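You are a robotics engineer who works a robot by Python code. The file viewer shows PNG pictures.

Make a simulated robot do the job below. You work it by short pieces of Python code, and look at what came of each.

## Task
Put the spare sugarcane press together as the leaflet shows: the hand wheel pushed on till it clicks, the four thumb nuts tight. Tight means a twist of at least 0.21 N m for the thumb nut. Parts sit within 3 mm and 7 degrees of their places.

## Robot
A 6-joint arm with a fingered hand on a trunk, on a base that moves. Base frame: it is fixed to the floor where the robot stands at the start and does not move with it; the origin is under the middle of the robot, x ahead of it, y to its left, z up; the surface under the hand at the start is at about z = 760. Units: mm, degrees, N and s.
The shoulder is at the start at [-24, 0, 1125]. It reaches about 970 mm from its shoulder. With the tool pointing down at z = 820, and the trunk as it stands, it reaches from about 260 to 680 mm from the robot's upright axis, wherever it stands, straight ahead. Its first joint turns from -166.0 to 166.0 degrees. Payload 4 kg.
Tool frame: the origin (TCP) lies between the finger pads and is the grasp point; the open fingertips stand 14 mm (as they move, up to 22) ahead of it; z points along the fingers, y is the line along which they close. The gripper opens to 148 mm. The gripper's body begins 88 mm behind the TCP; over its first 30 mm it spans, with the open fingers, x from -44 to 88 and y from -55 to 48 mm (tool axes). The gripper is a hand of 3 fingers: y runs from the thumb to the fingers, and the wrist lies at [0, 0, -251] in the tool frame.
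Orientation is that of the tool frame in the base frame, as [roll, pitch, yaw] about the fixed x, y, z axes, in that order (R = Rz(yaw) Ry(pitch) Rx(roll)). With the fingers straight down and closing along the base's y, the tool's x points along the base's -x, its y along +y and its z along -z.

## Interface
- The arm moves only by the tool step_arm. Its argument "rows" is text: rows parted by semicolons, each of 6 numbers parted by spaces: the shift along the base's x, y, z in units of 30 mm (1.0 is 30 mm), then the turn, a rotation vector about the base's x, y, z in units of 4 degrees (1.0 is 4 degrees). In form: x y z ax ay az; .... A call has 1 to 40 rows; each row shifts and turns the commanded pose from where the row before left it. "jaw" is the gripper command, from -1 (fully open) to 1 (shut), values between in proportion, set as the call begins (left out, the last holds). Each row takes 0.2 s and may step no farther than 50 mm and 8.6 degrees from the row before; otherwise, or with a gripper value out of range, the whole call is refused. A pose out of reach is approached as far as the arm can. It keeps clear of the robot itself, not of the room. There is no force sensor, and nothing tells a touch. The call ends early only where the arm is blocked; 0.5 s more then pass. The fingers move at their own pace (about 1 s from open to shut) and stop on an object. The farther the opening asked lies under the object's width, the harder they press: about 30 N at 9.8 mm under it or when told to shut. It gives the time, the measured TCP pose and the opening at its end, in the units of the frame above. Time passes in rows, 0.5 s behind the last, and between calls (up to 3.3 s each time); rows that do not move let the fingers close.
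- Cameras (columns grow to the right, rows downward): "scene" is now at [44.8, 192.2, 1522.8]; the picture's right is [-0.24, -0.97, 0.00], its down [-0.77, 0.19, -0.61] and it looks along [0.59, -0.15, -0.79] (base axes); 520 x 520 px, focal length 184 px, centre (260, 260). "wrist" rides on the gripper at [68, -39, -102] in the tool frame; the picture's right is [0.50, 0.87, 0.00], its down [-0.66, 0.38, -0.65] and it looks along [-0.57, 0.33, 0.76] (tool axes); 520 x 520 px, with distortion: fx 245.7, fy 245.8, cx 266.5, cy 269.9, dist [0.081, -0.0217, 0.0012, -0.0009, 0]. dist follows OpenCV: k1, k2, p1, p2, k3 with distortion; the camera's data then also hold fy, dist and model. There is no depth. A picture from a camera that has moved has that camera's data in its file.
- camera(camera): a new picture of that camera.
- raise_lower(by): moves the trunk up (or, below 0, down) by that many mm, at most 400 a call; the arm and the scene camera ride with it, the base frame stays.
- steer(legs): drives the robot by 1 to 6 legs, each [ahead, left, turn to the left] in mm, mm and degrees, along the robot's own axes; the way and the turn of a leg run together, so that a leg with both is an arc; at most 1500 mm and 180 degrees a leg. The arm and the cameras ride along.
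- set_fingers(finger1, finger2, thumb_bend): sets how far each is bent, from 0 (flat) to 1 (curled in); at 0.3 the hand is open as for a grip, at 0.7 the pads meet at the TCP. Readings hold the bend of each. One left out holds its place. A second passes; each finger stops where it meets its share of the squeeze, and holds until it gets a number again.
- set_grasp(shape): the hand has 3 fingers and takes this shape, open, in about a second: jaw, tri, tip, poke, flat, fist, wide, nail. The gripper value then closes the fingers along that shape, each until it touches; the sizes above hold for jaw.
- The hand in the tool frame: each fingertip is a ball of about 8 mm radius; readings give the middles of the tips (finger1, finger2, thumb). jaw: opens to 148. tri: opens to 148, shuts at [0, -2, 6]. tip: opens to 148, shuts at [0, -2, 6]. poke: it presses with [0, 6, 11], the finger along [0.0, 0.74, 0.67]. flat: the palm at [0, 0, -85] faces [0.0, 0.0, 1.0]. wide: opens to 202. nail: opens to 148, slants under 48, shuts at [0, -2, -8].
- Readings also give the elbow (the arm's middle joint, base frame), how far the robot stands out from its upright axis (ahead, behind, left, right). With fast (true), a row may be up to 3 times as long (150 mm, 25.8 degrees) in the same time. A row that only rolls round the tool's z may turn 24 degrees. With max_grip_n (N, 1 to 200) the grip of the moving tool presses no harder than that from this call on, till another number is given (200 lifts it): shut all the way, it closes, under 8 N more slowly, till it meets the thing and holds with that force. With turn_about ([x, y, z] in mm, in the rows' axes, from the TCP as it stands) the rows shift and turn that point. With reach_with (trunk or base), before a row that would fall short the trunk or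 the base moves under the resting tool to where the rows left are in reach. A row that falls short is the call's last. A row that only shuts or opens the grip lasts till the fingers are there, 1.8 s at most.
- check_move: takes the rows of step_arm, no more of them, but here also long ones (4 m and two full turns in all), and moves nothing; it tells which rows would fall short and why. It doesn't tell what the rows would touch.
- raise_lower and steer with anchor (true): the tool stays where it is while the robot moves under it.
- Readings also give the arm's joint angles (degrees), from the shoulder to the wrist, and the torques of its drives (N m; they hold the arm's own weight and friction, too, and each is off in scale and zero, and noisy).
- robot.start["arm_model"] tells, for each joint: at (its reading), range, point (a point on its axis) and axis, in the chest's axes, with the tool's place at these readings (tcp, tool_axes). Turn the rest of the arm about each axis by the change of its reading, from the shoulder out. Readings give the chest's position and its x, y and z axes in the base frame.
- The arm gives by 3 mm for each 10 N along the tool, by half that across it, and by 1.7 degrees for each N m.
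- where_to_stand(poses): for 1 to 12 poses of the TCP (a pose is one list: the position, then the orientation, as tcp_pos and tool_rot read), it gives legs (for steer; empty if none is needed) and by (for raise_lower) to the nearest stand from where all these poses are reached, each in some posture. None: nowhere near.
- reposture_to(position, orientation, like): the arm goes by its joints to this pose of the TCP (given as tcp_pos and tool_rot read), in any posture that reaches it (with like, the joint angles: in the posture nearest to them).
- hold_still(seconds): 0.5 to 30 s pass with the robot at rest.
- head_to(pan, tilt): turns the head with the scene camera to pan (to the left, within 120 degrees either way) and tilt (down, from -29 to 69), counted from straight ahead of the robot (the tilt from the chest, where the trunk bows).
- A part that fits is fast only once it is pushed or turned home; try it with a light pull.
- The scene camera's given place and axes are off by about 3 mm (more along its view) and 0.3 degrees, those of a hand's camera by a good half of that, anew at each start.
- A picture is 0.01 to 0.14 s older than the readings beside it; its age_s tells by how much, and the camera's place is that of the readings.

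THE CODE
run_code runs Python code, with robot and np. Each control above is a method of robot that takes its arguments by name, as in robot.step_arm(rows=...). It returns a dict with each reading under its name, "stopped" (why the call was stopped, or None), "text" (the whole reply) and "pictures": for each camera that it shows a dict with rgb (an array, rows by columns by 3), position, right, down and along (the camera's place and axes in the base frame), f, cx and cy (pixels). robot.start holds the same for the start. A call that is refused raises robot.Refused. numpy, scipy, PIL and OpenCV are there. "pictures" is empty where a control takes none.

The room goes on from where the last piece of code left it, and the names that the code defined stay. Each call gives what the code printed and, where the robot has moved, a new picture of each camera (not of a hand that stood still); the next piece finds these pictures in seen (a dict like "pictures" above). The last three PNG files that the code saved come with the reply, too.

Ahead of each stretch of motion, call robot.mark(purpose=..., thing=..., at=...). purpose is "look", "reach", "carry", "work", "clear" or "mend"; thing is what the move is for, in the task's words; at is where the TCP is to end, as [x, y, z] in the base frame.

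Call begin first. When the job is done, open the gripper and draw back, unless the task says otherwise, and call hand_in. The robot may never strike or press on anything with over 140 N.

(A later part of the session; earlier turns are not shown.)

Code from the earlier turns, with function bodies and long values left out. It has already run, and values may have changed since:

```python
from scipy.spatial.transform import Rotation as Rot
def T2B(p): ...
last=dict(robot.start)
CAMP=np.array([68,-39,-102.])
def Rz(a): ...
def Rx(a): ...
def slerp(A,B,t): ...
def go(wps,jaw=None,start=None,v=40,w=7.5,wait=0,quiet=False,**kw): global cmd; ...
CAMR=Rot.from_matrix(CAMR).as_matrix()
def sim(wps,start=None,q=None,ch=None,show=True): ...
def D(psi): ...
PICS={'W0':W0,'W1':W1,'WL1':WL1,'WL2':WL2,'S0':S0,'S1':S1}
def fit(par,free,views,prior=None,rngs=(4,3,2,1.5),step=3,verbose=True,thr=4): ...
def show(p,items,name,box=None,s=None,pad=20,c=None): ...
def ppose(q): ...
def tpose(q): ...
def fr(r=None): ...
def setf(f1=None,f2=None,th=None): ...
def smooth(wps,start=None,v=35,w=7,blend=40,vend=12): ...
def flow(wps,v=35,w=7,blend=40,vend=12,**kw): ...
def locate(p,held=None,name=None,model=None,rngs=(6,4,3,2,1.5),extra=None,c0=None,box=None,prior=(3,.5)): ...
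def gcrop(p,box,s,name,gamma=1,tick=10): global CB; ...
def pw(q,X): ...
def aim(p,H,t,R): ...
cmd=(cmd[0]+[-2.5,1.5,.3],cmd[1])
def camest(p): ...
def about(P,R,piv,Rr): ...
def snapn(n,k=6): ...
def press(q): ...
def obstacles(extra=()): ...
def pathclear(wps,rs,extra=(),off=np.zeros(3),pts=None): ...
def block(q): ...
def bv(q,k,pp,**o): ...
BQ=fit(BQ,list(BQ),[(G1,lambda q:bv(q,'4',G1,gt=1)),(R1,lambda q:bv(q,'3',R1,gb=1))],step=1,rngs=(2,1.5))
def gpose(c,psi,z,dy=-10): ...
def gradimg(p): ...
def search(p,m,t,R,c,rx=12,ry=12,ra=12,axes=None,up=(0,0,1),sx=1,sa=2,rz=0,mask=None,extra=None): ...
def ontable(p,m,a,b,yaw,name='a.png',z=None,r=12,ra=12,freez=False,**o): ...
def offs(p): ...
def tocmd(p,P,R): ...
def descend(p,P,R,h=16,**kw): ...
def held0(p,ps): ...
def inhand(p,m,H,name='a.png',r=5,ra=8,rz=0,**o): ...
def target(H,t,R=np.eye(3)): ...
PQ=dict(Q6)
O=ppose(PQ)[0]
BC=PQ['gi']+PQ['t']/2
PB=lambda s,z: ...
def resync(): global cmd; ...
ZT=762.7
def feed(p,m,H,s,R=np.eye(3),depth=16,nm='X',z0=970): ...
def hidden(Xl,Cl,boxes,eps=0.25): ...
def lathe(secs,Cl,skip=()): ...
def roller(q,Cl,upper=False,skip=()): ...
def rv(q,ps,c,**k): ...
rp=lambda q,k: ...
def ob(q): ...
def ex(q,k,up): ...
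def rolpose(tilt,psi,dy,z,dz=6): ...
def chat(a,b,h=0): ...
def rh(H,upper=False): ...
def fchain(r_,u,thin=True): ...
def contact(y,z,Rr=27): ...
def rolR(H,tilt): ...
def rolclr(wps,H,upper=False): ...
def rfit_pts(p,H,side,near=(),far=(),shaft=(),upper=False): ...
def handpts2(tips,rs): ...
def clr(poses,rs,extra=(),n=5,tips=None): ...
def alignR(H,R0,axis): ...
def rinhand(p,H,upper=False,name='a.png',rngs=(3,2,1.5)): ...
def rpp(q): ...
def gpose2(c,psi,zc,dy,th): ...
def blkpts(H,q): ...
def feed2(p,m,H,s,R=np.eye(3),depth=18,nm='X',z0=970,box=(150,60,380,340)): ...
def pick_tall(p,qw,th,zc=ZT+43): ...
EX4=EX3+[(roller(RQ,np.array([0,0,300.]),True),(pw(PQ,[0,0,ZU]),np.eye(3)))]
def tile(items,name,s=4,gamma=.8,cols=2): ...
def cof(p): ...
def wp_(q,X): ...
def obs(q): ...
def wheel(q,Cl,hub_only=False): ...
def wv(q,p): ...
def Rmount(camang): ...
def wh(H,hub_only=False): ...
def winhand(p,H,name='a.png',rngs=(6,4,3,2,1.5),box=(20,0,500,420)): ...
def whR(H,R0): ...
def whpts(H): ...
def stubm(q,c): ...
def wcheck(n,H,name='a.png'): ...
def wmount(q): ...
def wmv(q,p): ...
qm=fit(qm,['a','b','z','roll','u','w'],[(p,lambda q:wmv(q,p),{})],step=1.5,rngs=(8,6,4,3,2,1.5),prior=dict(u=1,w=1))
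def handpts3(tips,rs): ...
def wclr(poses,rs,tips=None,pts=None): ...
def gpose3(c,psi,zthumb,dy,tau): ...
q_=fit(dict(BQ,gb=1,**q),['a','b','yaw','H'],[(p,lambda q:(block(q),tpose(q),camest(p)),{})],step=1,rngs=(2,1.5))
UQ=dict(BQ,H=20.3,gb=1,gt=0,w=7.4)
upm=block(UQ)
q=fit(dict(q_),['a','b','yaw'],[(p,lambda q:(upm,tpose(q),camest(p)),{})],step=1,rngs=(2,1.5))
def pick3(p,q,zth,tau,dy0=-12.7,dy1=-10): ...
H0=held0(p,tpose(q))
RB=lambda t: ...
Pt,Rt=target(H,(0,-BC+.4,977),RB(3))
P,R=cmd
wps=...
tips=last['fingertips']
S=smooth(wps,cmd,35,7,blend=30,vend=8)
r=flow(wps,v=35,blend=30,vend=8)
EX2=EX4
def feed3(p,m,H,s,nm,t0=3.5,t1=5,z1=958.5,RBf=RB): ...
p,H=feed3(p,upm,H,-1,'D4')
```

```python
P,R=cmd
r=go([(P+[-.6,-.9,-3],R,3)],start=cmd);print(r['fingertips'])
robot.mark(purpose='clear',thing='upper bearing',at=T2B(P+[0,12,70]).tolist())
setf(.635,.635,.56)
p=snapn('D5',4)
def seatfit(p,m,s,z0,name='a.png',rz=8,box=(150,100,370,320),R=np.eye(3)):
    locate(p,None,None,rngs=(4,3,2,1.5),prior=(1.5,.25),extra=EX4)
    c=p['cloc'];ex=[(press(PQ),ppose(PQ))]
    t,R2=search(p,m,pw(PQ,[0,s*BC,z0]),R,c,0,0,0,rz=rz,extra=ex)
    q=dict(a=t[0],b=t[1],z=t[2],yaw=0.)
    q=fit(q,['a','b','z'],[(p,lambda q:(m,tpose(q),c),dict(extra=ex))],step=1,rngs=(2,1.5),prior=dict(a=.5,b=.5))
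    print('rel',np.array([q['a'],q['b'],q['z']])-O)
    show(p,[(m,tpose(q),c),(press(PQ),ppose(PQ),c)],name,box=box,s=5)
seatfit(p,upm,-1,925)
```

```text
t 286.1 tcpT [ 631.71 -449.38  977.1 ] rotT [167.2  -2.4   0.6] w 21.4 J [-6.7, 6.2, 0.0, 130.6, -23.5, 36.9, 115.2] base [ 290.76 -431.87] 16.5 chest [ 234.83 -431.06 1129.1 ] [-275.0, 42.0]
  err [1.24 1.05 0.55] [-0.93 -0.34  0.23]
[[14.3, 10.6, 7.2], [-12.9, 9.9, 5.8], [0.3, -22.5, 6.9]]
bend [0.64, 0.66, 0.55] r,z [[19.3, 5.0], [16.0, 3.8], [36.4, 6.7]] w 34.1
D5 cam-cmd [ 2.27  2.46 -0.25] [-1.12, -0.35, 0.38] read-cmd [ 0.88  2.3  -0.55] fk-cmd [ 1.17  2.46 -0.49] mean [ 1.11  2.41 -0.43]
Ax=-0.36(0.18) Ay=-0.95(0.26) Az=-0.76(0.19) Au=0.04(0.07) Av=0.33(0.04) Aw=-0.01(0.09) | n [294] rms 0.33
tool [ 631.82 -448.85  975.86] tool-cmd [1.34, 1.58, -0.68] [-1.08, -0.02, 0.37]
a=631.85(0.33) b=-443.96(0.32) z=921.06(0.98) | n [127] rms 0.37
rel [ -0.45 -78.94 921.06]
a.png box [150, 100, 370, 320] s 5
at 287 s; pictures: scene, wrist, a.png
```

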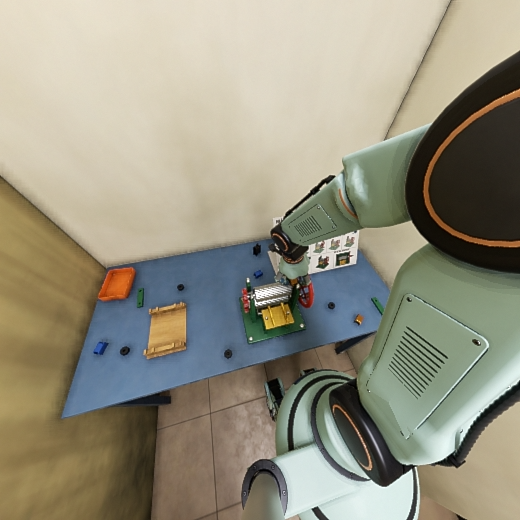

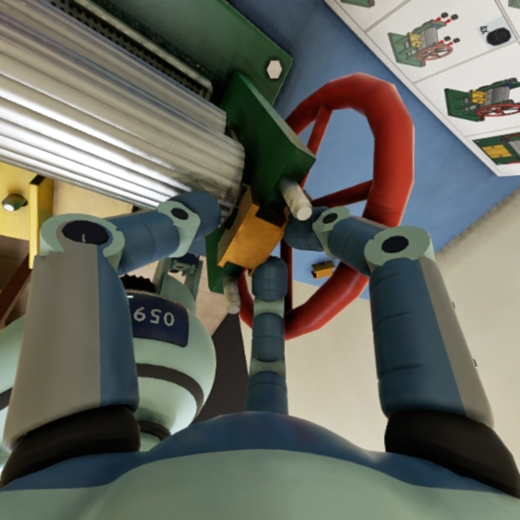

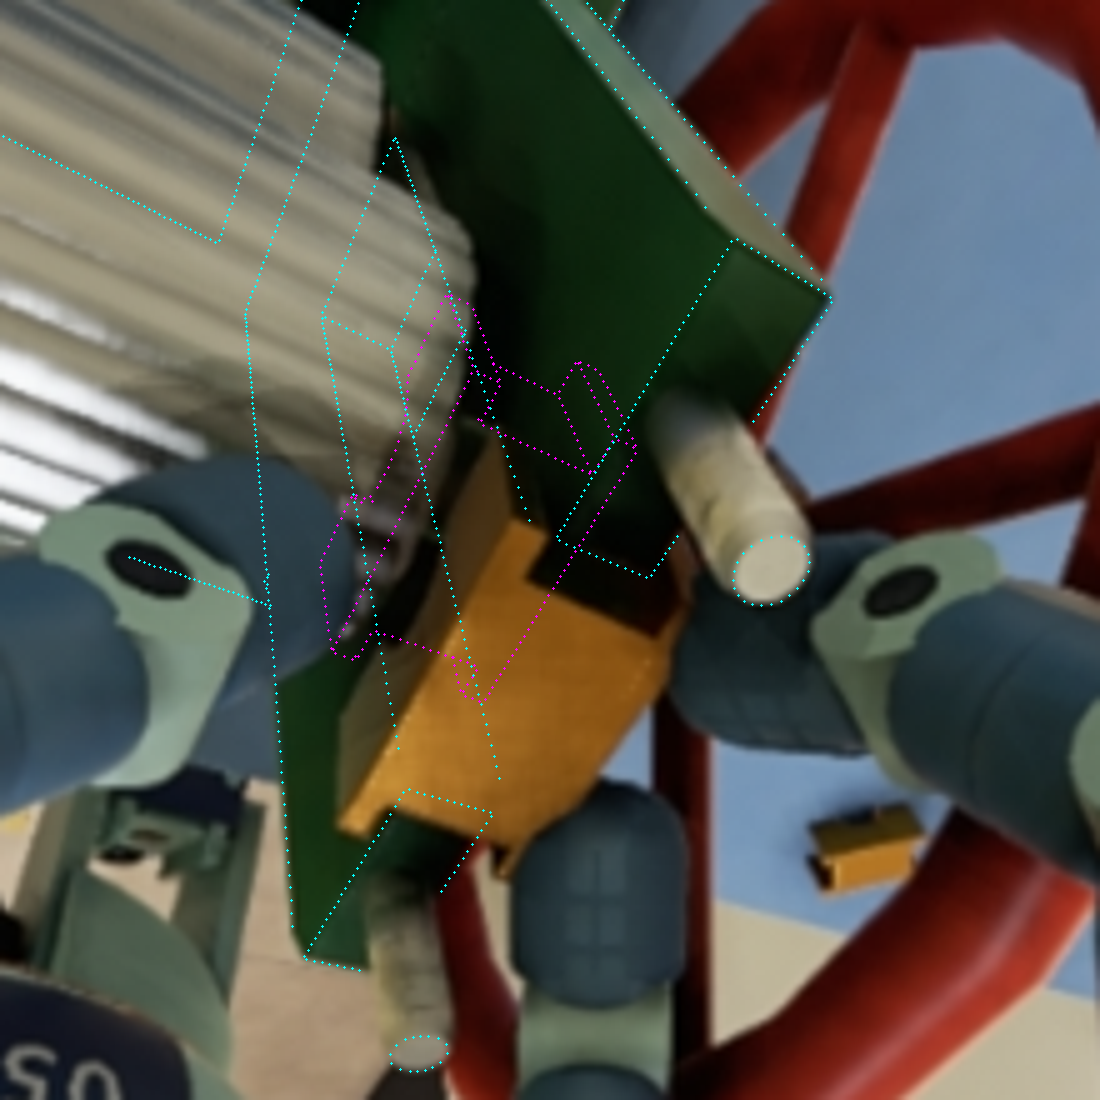

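```python
p=PICS['D5'];tips=last['fingertips'];print(tips,last['bend'],last['joint torques'])
qm2=fit(dict(qm),['b','roll'],[(p,lambda q:wmv(q,p),{})],step=1.5,rngs=(6,4,3,2,1.5),prior=dict(u=1,w=1))
p3=PICS['D3'];qm3=fit(dict(qm),['b','roll'],[(p3,lambda q:wmv(q,p3),{})],step=1.5,rngs=(6,4,3,2,1.5),prior=dict(u=1,w=1))
print(wclr([p['loc']],fr()[:,0],tips),clr([p['loc']],fr()[:,0],tips=tips))
Pl,Rl=p['loc'];print([(Pl+Rl@np.array(t)-O).round(1).tolist() for t in tips])
Hx=inhand(p,upm,H,None,r=3,ra=3,rz=4);print('block',Pl+Rl@Hx[0]-O,Rot.from_matrix(Rl@Hx[1]).as_euler('xyz',degrees=True))
show(p,[wmv(qm2,p),(upm,Hx,(CAMP,CAMR))],'a.png',box=(180,50,440,360),s=3.6)
s=seen['scene'];gcrop(s,(265,245,335,325),12,'b.png',.8)
```

```text
[[16.1, 10.6, 5.0], [-12.7, 9.7, 3.8], [0.2, -36.4, 6.7]] [0.64, 0.66, 0.55] [3.52, -12.13, 1.89, -3.96, -1.07, 0.87, -0.12]
b=-108.26(0.04) roll=98.46(0.09) | n [727] rms 0.37
b=-107.25(0.05) roll=100.10(0.12) | n [675] rms 0.38
(1.1, 'mid', [-30.0, -97.0, 999.0]) [('uproll/tip', -1.9), ('post/tip', 1.7), ('stud/tip', 3.4), ('stud/mid', 3.4), ('uproll/mid', 17.6)]
[[15.8, -95.1, 973.9], [-13.0, -94.3, 973.9], [-0.2, -49.8, 961.2]]
x=0.20(0.37) y=-9.40(0.11) z=18.32(0.43) u=0.29(0.26) v=-1.39(0.45) w=-0.60(0.19) | n [202] rms 0.24
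H [ 0.2  -9.4  18.32] [ 6.83 -2.65  0.52]
block [  0.37 -78.75 955.92] [  6.1   -0.46 179.79]
a.png box [180, 50, 440, 360] s 3.6
at 287 s; pictures: a.png, b.png
```

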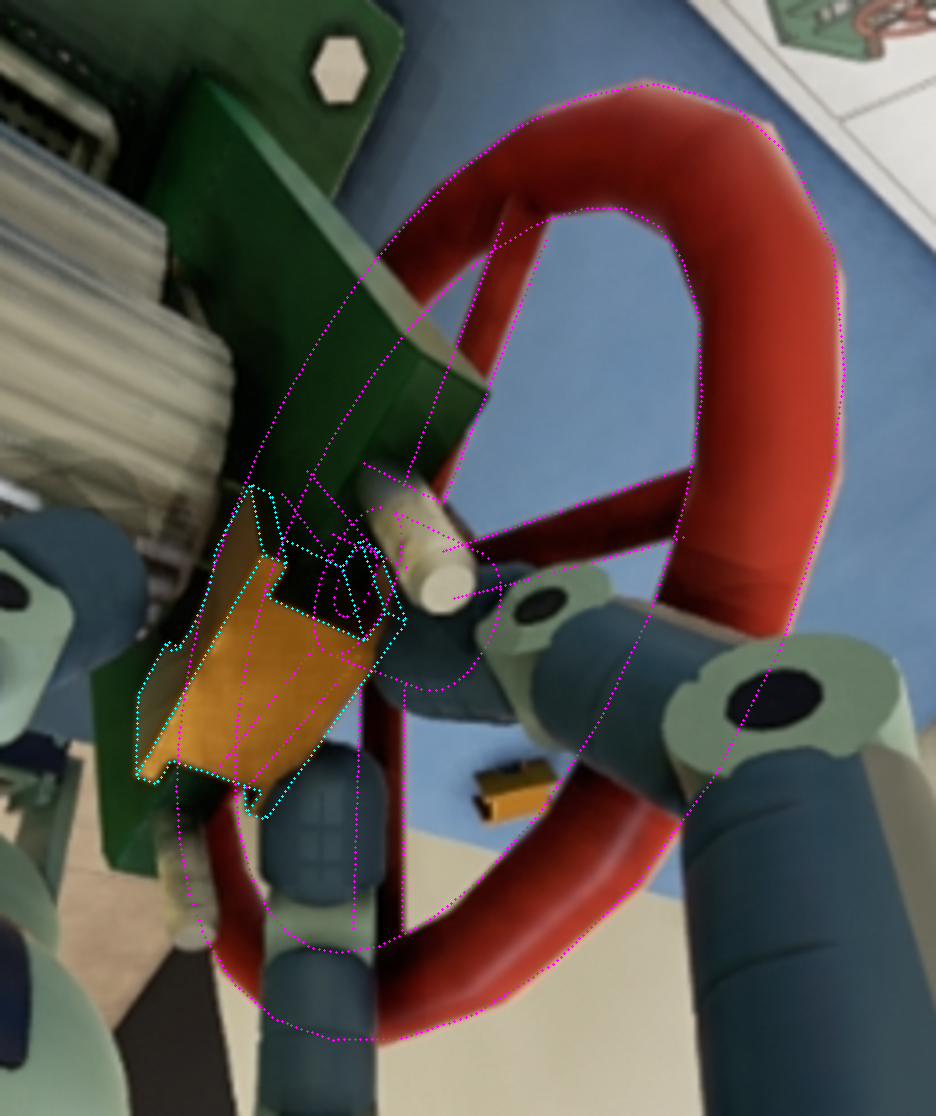

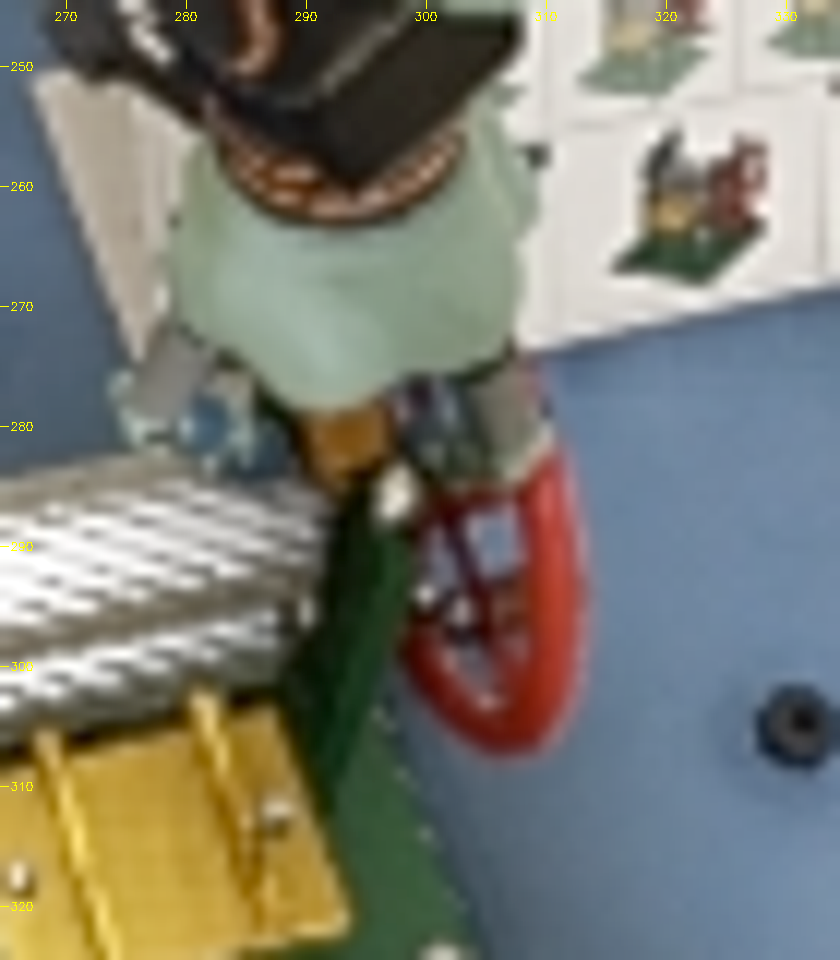

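```python
P,R=cmd
piv=P+R@np.array([0,10.2,5])
P2,R2=about(P,R,piv,Rx(-7));P2=P2+[0,-.7,3.5]
robot.mark(purpose='mend',thing='upper bearing',at=T2B(P2).tolist())
r=go([(P2,R2)],start=cmd,w=2.5);print(r['fingertips'],r['bend'],r['joint torques'])
p=snapn('D6',4)
seatfit(p,upm,-1,935,rz=25)
```

```text
t 288.0 tcpT [ 629.93 -449.06  977.6 ] rotT [160.3  -2.4   0.7] w 35.2 J [-11.3, 7.7, 0.0, 130.4, -33.5, 40.8, 127.5] base [ 290.76 -431.87] 16.5 chest [ 235.09 -431.25 1129.1 ] [-275.0, 42.0]
  err [-0.55  1.81 -1.08] [-0.83 -0.4   0.09]
[[11.6, 12.1, 5.9], [-17.5, 10.9, 4.6], [-0.7, -36.0, 7.5]] [0.65, 0.63, 0.56] [1.68, -12.64, 1.97, -4.61, -1.1, 1.23, -0.16]
D6 cam-cmd [ 1.75  1.18 -0.53] [-0.73, -0.37, 0.3] read-cmd [-0.55  1.81 -1.08] fk-cmd [ 0.38  2.02 -1.7 ] mean [ 0.19  1.67 -1.1 ]
Ax=-0.17(0.18) Ay=-0.51(0.25) Az=-0.80(0.17) Au=0.14(0.07) Av=0.37(0.04) Aw=-0.08(0.09) | n [286] rms 0.34
tool [ 631.4  -449.91  977.59] tool-cmd [0.93, 0.96, -1.1] [-0.59, 0.0, 0.23]
a=632.66(0.22) b=-444.16(0.20) z=949.29(0.34) | n [311] rms 0.41
rel [  0.36 -79.14 949.29]
a.png box [150, 100, 370, 320] s 5
at 288 s; pictures: scene, wrist, a.png
```

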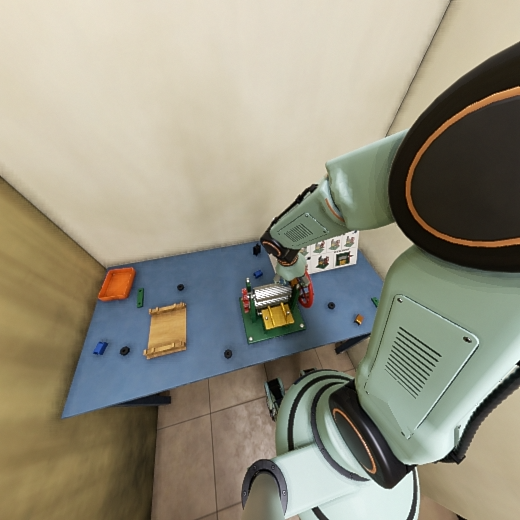

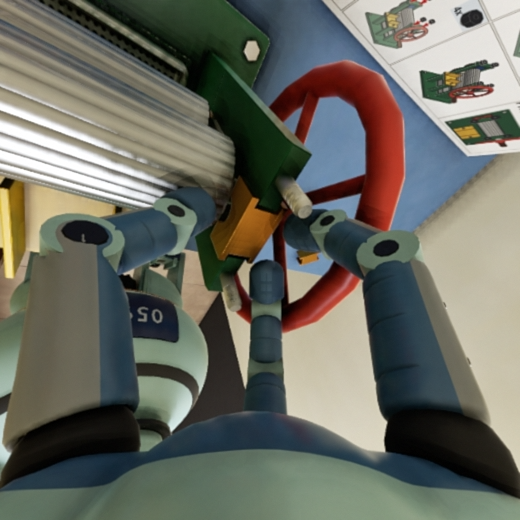

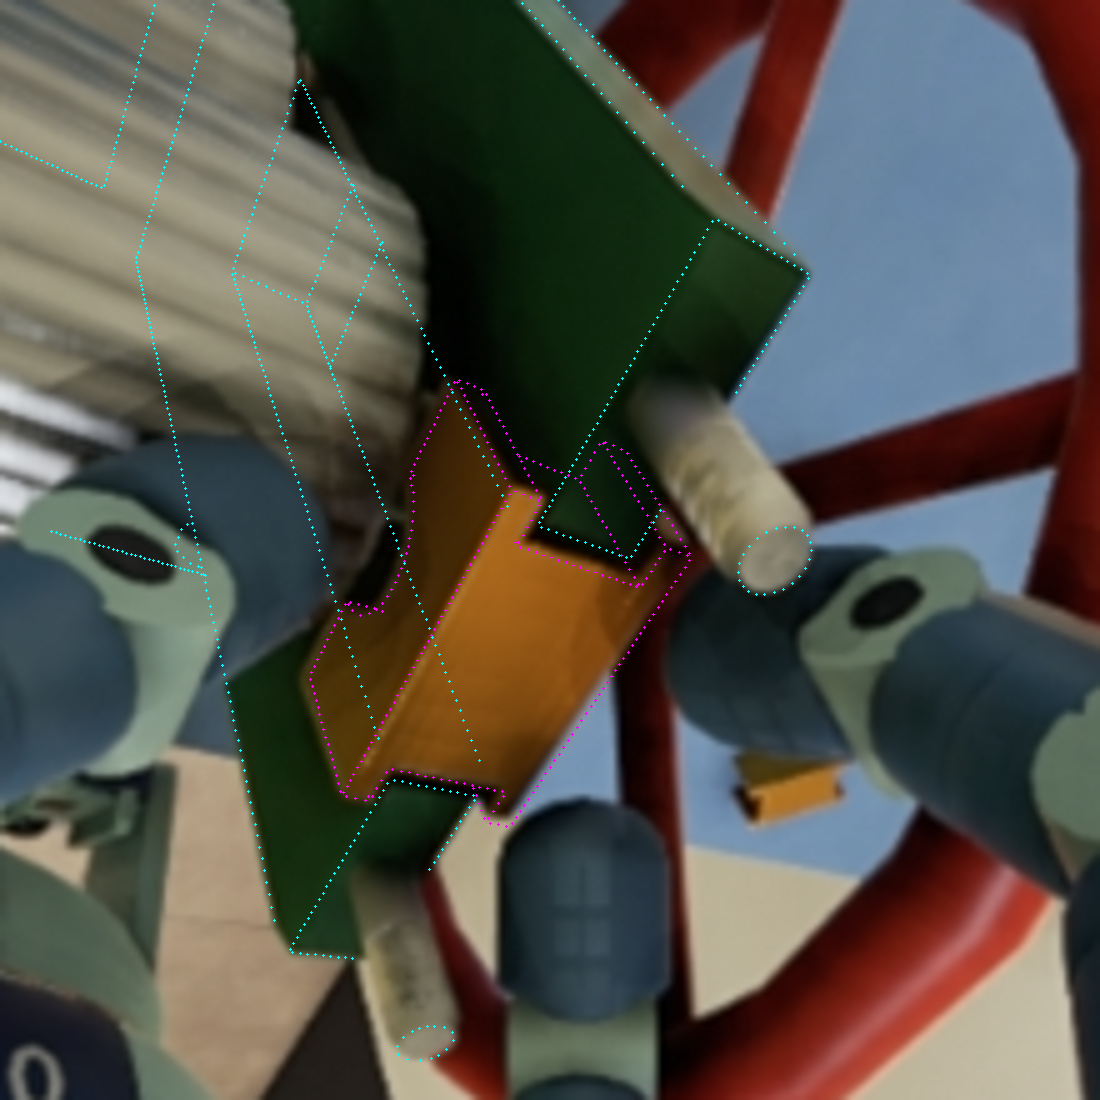

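```python
P,R=cmd;off=PICS['D6']['loc'][0]-P
Rv=Rx(-4)@D(180)
def tipsat(b,z,R=Rv): return O+[0,b,z]-R@[0,10.5,6]-off
wps=[(P+[0,-1,46],R),(tipsat(-118,1030),slerp(R,Rv,.6)),(tipsat(-137.5,1022),Rv),(tipsat(-137.5,1002),Rv)]
S=smooth(wps,cmd,16,5,blend=10,vend=7)
print([wclr([(P_+off,R_)],(20,20,36))[0] for P_,R_,_ in S],clr([(P_+off,R_) for P_,R_,_ in S[2:]],(20,20,36),n=3))
robot.mark(purpose='mend',thing='upper roller',at=T2B(tipsat(-128,1002)).tolist())
r=go(S,start=cmd,w=8.5);print(r['stopped'],r['fingertips'])
def wheelb(n,name='a.png',box=(60,0,460,400)):
    p=snapn(n,4);locate(p,None,None,rngs=(5,4,3,2,1.5),prior=(1.5,.25),extra=EX4)
    q=fit(dict(qm2),['b','roll'],[(p,lambda q:wmv(q,p),{})],step=1.5,rngs=(6,4,3,2,1.5))
    Pl,Rl=p['loc'];print('tips',[(Pl+Rl@np.array(t)-O).round(1).tolist() for t in last['fingertips']])
    show(p,[wmv(q,p),(press(PQ),ppose(PQ),p['cloc'])],name,box=box,s=3);return p,q
p,qw_=wheelb('D7')
```

```text
[2.2, 2.3, 3.5, 8.7, 10.2, 12.0, 11.9, 10.0, 7.2, 5.9] [('stud/tip', 13.7), ('post/tip', 25.1), ('stud/mid', 29.7)]
t 290.4 tcpT [ 631.84 -492.44 1008.  ] rotT [174.8  -0.8   0.4] w 33.3 J [5.9, 2.7, 0.0, 127.4, -6.5, 41.2, 88.4] base [ 290.76 -431.87] 16.5 chest [ 234.19 -432.85 1129.6 ] [-275.0, 42.0]
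  err [ 0.47  0.16 -0.35] [-1.2  -0.8   0.39]
None [[18.1, 10.4, 6.5], [-18.4, 11.0, 6.5], [-0.4, -35.0, 5.6]]
D7 cam-cmd [ 1.39  1.82 -0.29] [-1.0, -0.88, 0.58] read-cmd [ 0.47  0.16 -0.35] fk-cmd [-0.99  0.   -0.55] mean [-0.04  0.66 -0.4 ]
Ax=-2.05(0.37) Ay=-0.72(0.19) Az=-3.67(0.57) Au=0.06(0.06) Av=-0.57(0.07) Aw=-0.58(0.12) | n [213] rms 0.42
tool [ 631.26 -490.75 1003.7 ] tool-cmd [-0.12, 1.85, -4.65] [-0.95, -1.45, -0.01]
b=-106.40(0.02) roll=98.80(0.22) | n [934] rms 0.36
tips [[17.2, -136.6, 998.6], [-19.3, -137.2, 997.7], [-1.2, -91.3, 995.1]]
a.png box [60, 0, 460, 400] s 3
at 290 s; pictures: scene, wrist, a.png
```

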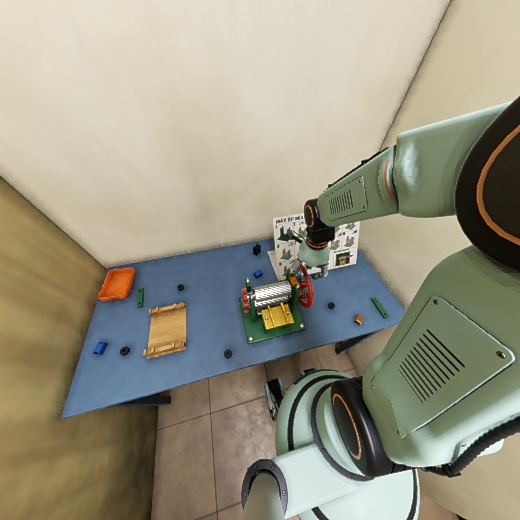

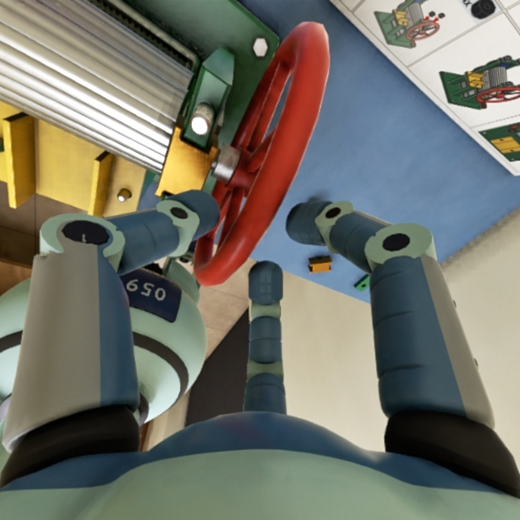

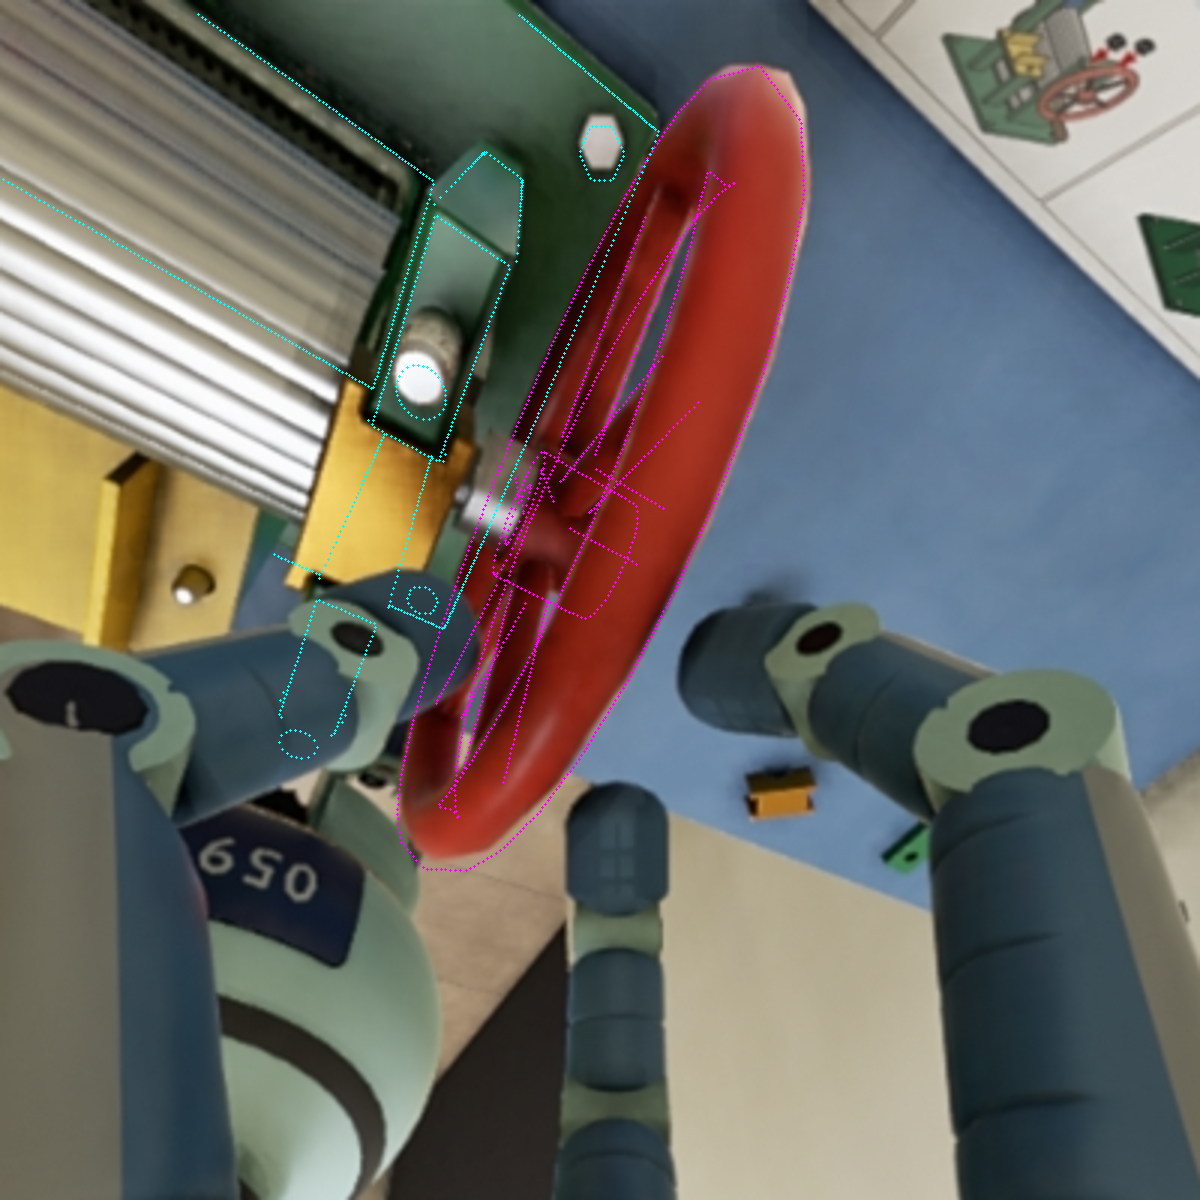

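```python
P,R=cmd
r=go([(P+[0,4.5,0],R,4.5),(P+[0,9.3,0],R,1.2)],start=cmd);print(r['stopped'],r['fingertips'],r['joint torques'])
def wheelb(n,name='a.png',box=(60,0,460,400),new=True):
    p=snapn(n,4) if new else PICS[n]
    c=camest(p)
    locate(p,None,None,rngs=(3,2,1.5),prior=(.5,.15),extra=EX4,c0=c)
    q=fit(dict(qm2),['b'],[(p,lambda q:wmv(q,p),{})],step=1.5,rngs=(6,4,3,2,1.5))
    Pl,Rl=p['loc'];print('tips',[(Pl+Rl@np.array(t)-O).round(1).tolist() for t in p['rd']['fingertips']])
    if name: show(p,[wmv(q,p),(press(PQ),ppose(PQ),p['cloc'])],name,box=box,s=3)
    return p,q
wheelb('D7',None,new=False)
p,qw_=wheelb('D8')
```

```text
t 291.8 tcpT [ 631.96 -483.7  1007.  ] rotT [174.8  -0.8   0.4] w 34.2 J [4.4, 2.7, 0.0, 127.3, -6.9, 41.3, 90.1] base [ 290.76 -431.87] 16.5 chest [ 234.04 -433.02 1129.6 ] [-275.0, 42.0]
  err [ 0.58 -0.4  -1.35] [-1.2  -0.8   0.39]
None [[18.2, 10.4, 6.2], [-18.3, 11.8, 5.9], [-0.4, -35.0, 5.6]] [-0.76, -11.43, 2.09, -5.97, 0.2, -0.11, -0.05]
Ax=0.36(0.19) Ay=0.50(0.19) Az=0.22(0.39) Au=-0.13(0.06) Av=0.15(0.04) Aw=0.04(0.11) | n [223] rms 0.39
tool [ 631.46 -491.7  1008.44] tool-cmd [0.09, 0.9, 0.09] [-0.83, -0.46, 0.45]
b=-108.03(0.02) | n [934] rms 0.39
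tips [[17.4, -137.4, 1003.0], [-19.1, -138.3, 1002.7], [-1.4, -92.3, 999.9]]
D8 cam-cmd [ 2.   -0.88  0.57] [-1.1, -0.73, 0.66] read-cmd [ 0.58 -0.4  -1.35] fk-cmd [ 0.72 -0.77 -0.14] mean [ 0.77 -0.69 -0.31]
Ax=0.33(0.18) Ay=0.97(0.17) Az=-0.43(0.39) Au=-0.17(0.05) Av=0.03(0.04) Aw=-0.09(0.10) | n [245] rms 0.41
tool [ 632.35 -483.2  1007.77] tool-cmd [0.97, 0.1, -0.58] [-0.94, -0.49, 0.37]
b=-107.95(0.03) | n [984] rms 0.40
tips [[18.4, -129.0, 1002.6], [-18.1, -130.6, 1002.8], [-0.5, -83.8, 999.2]]
a.png box [60, 0, 460, 400] s 3
at 292 s; pictures: scene, wrist, a.png
```

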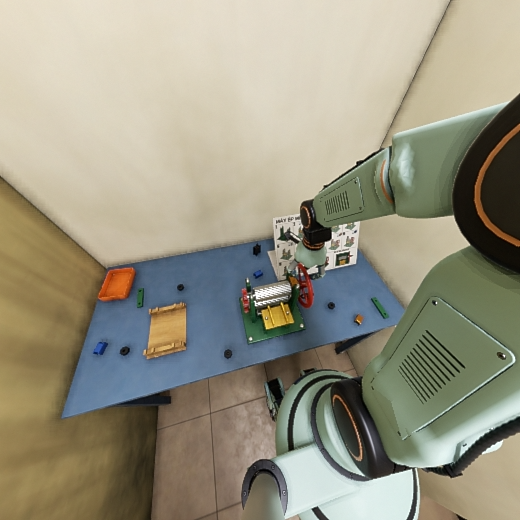

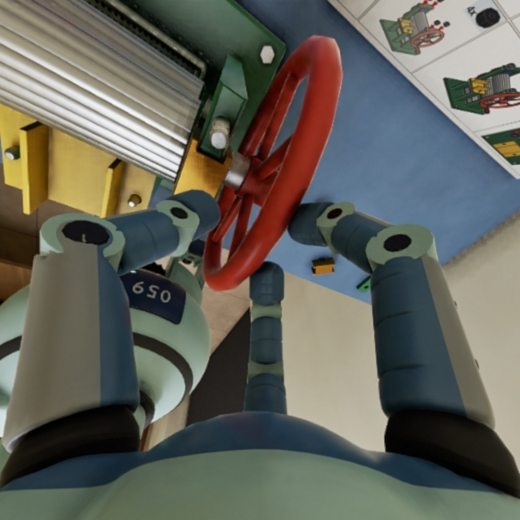

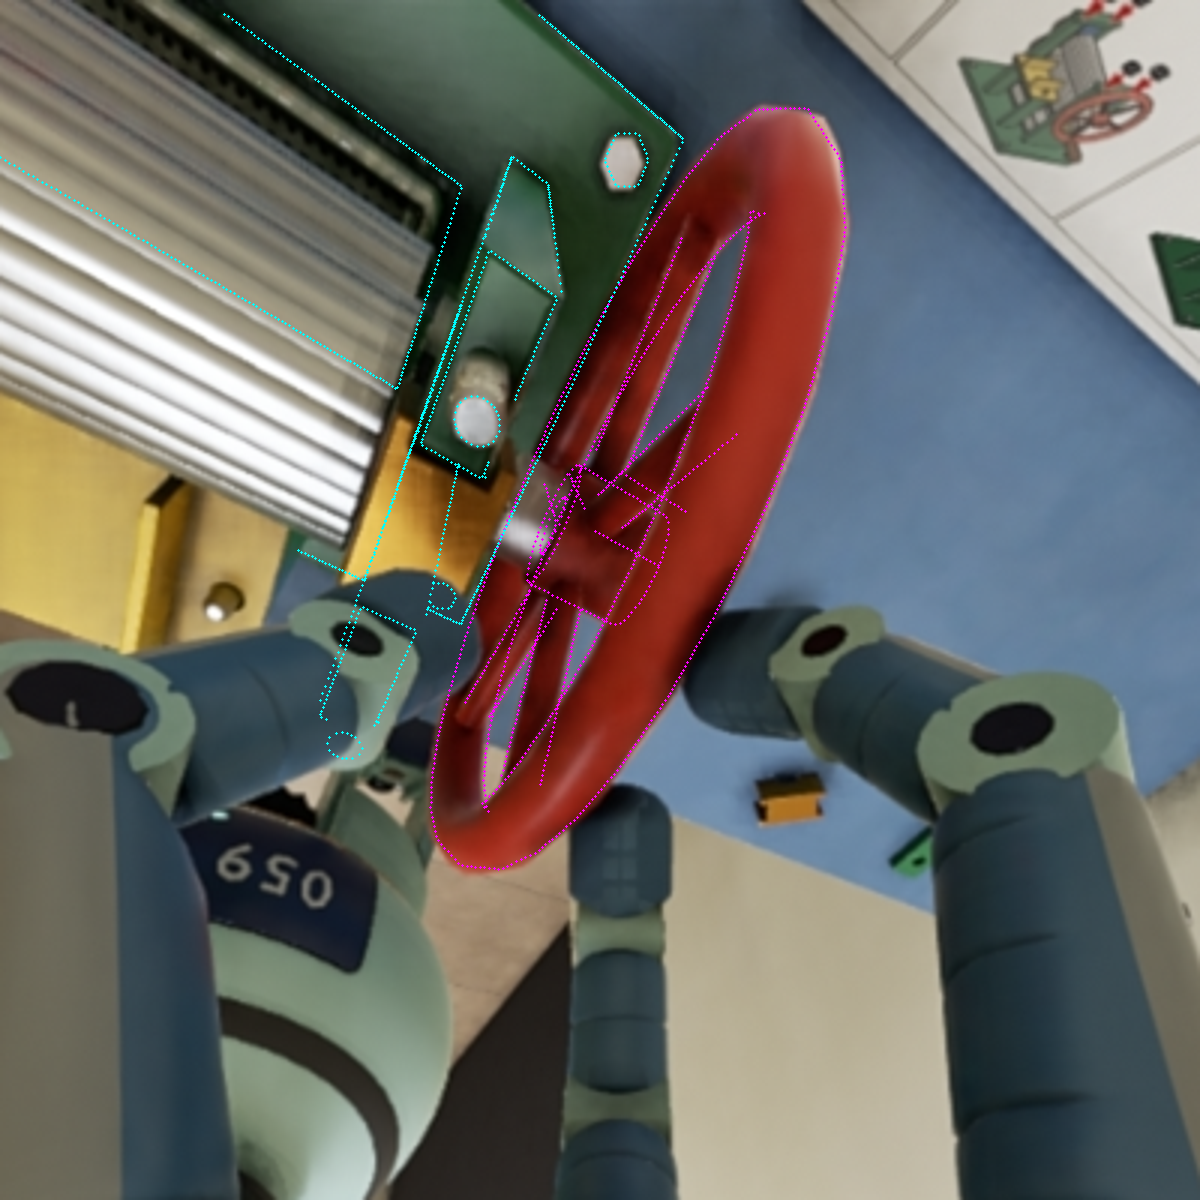

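```python
P,R=cmd
r=go([(P+[0,2.3,0],R,1.2)],start=cmd);print(r['stopped'],r['fingertips'],r['joint torques'])
p,qw_=wheelb('D9')
```

```text
t 292.7 tcpT [ 631.55 -482.64 1007.3 ] rotT [174.7  -0.8   0.4] w 34.2 J [4.1, 2.6, 0.0, 127.5, -7.1, 41.3, 90.6] base [ 290.67 -431.84] 16.6 chest [ 234.11 -433.14 1129.6 ] [-275.0, 42.0]
  err [ 0.17 -1.64 -1.05] [-1.3  -0.8   0.39]
None [[18.2, 10.4, 6.2], [-18.3, 11.8, 5.9], [-0.4, -35.0, 5.6]] [-1.06, -11.99, 1.78, -4.85, 0.44, 0.02, -0.01]
D9 cam-cmd [ 1.17  0.15 -0.36] [-1.14, -0.87, 0.47] read-cmd [ 0.17 -1.64 -1.05] fk-cmd [-0.44 -1.61 -0.41] mean [-0.03 -1.03 -0.61]
Ax=0.65(0.17) Ay=0.65(0.17) Az=-0.93(0.34) Au=-0.33(0.05) Av=0.06(0.04) Aw=0.12(0.10) | n [237] rms 0.40
tool [ 631.99 -482.09 1007.14] tool-cmd [0.62, -1.09, -1.21] [-1.13, -0.56, 0.45]
b=-106.51(0.03) | n [1007] rms 0.39
tips [[18.0, -127.8, 1002.1], [-18.5, -129.5, 1002.1], [-0.9, -82.7, 998.4]]
a.png box [60, 0, 460, 400] s 3
at 293 s; pictures: scene, wrist, a.png
```

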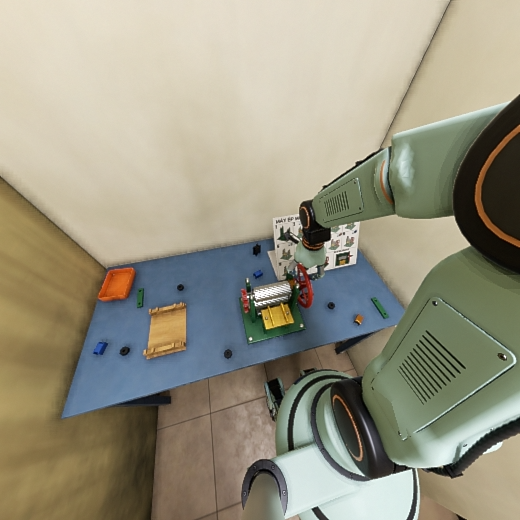

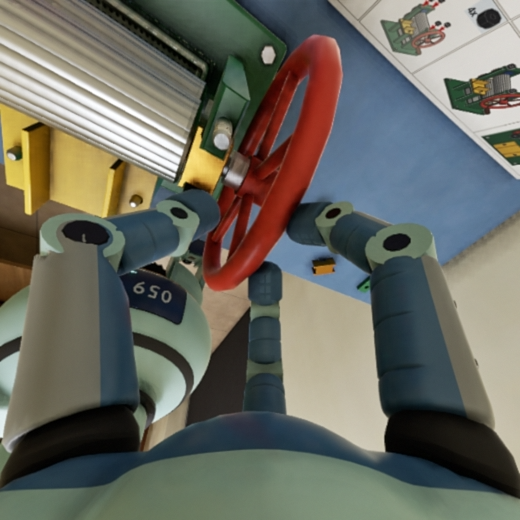

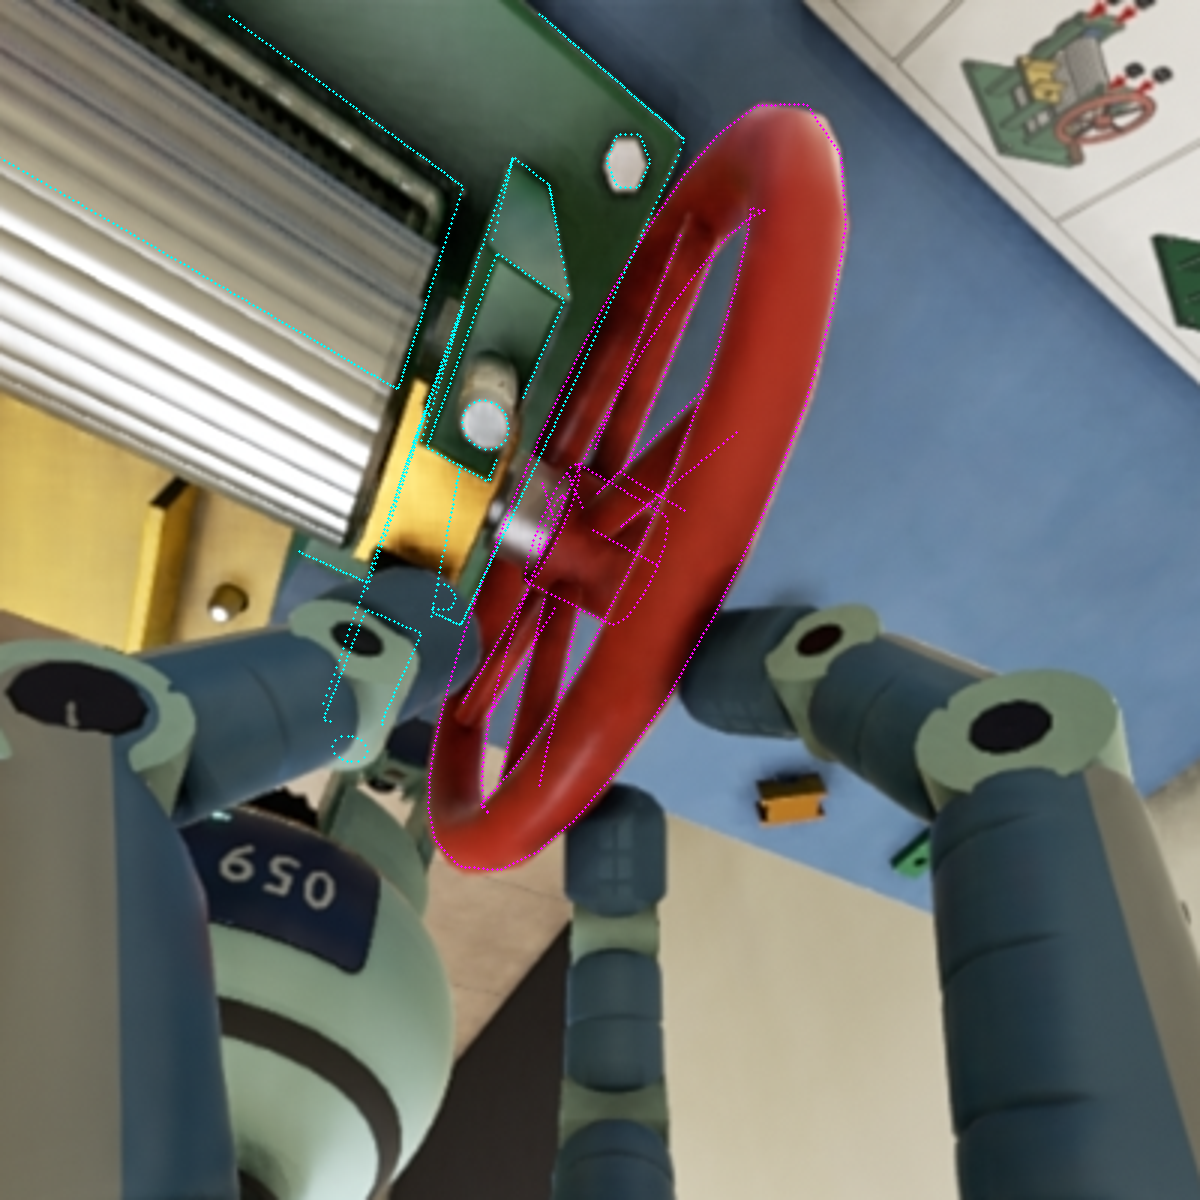

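```python
WB=-106.8;qm2['b']=WB
def seatfit(p,m,s,z0,name='a.png',rz=8,box=(150,100,370,320),R=np.eye(3),relocate=True):
    if relocate: locate(p,None,None,rngs=(3,2,1.5),prior=(.8,.2),extra=EX4,c0=camest(p))
    c=p['cloc'];ex=[(press(PQ),ppose(PQ))]
    t,R2=search(p,m,pw(PQ,[0,s*BC,z0]),R,c,0,0,0,rz=rz,extra=ex)
    q=dict(a=t[0],b=t[1],z=t[2],yaw=0.)
    q=fit(q,['a','b','z'],[(p,lambda q:(m,tpose(q),c),dict(extra=ex))],step=1,rngs=(2,1.5),prior=dict(a=.5,b=.5))
    print('rel',np.array([q['a'],q['b'],q['z']])-O)
    show(p,[(m,tpose(q),c),(press(PQ),ppose(PQ),c)],name,box=box,s=5)
seatfit(p,upm,-1,928,relocate=False,box=(150,100,270,220))
P,R=cmd
for psi in (-234,-54):
    Pg,Rg=gpose([494,-712.3],psi,779.7,-13)
    wps=[(P+[0,-8,2],R),(P+[0,-14,32],R),(np.array([575,-620,1000.]),slerp(R,Rg,.5)),(Pg+[5,5,110],Rg),(Pg+[0,0,42],Rg)]
    sim(wps+[(Pg,Rg)],start=cmd)
```

```text
a=631.33(0.26) b=-444.11(0.04) z=921.20(0.75) | n [169] rms 0.28
rel [ -0.97 -79.08 921.2 ]
a.png box [150, 100, 270, 220] s 5
[ 631.37 -489.   1010.35] [  6.02   2.96 126.4   -4.71  42.76  87.23] 
[ 631.37 -495.   1040.35] [  7.08  -0.   124.14  -4.11  47.89  85.48] 
[ 575. -620. 1000.] [ 30.92   3.88 128.65   2.97  40.35  83.83] 
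[ 488.48 -714.94  889.7 ] [ 51.66  20.85 132.49  15.59  22.67  77.9 ] 
[ 483.48 -719.94  821.7 ] [ 51.65  31.99 131.67  27.37  13.02  65.57] 
[ 483.48 -719.94  779.7 ] [ 50.97  39.   130.11  44.24   8.46  49.09] 
[ 631.37 -489.   1010.35] [  6.02   2.96 126.4   -4.71  42.76  87.23] 
[ 631.37 -495.   1040.35] [  7.08  -0.   124.14  -4.11  47.89  85.48] 
[ 575. -620. 1000.] [ 31.56   3.11 129.8    4.64  38.59  -8.12] 
[ 509.52 -699.66  889.7 ] [ 47.54  20.61 132.12  14.57  22.78 -97.03] 
[ 504.52 -704.66  821.7 ] [  47.61   31.66  131.4    25.6    13.04 -108.63] 
[ 504.52 -704.66  779.7 ] [  46.97   38.65  129.84   41.45    8.38 -124.12]
at 293 s; pictures: a.png
```

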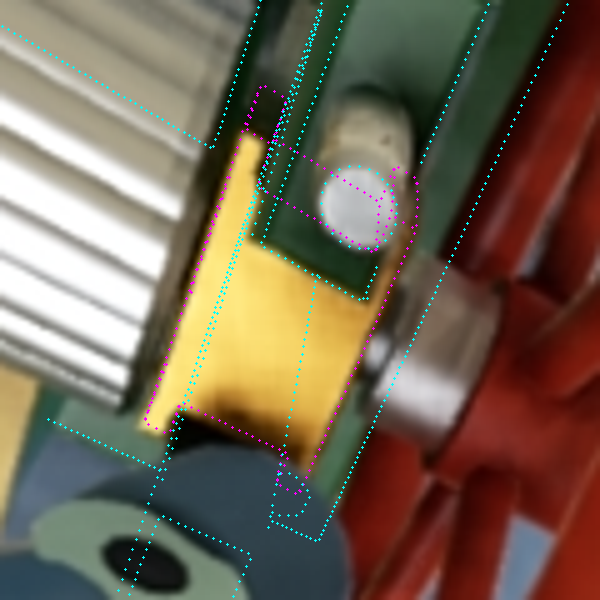

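```python
Pg,Rg=gpose([494,-712.3],-234,779.7,-13)
wps=[(P+[0,-8,2],R),(P+[0,-12,36],R),(np.array([570,-620,1015.]),slerp(R,Rg,.5)),(Pg+[5,5,110],Rg),(Pg+[0,0,42],Rg)]
S=smooth(wps,cmd,35,7,blend=14,vend=6);print([wclr([s_],(20,20,36))[0] for s_ in S])
robot.mark(purpose='reach',thing='upper bearing',at=T2B(Pg).tolist())
r=go(S,start=cmd,w=8.5);print(r['stopped'])
setf(.66,.66,.55)
p=snapn('D10',5)
q=ontable(p,upm,494,-712.3,-234,r=10,ra=12)
```

```text
[2.5, 8.0, 15.5, 16.4, 16.6, 39.2, 64.7, 88.2, 100.8, 119.0, 140.3, 150.8, 159.6, 152.5, 149.6, 148.5, 148.0, 147.7]
t 296.7 tcpT [ 484.49 -719.47  819.4 ] rotT [179.1  -0.4 -53.6] w 33.0 J [51.1, 32.1, 0.0, 132.0, 24.8, 11.8, 68.2] base [ 290.67 -431.84] 16.5 chest [ 234.07 -432.92 1129.6 ] [-275.0, 42.0]
  err [ 1.01  0.47 -2.3 ] [-0.85  0.49  0.4 ]
None
bend [0.66, 0.66, 0.55] r,z [[15.5, 5.9], [14.7, 5.5], [34.4, 6.3]] w 30.4
D10 cam-cmd [ 1.84  0.9  -1.2 ] [-0.84, 0.44, 0.5] read-cmd [ 1.1   0.44 -1.9 ] fk-cmd [-0.94 -0.03 -1.54] mean [ 0.34  0.44 -1.55]
a=496.25(0.06) b=-713.39(0.06) yaw=125.49(0.22) | n [316] rms 0.36
a.png box [204, 138, 290, 244] s 8
at 298 s; pictures: scene, wrist, a.png
```

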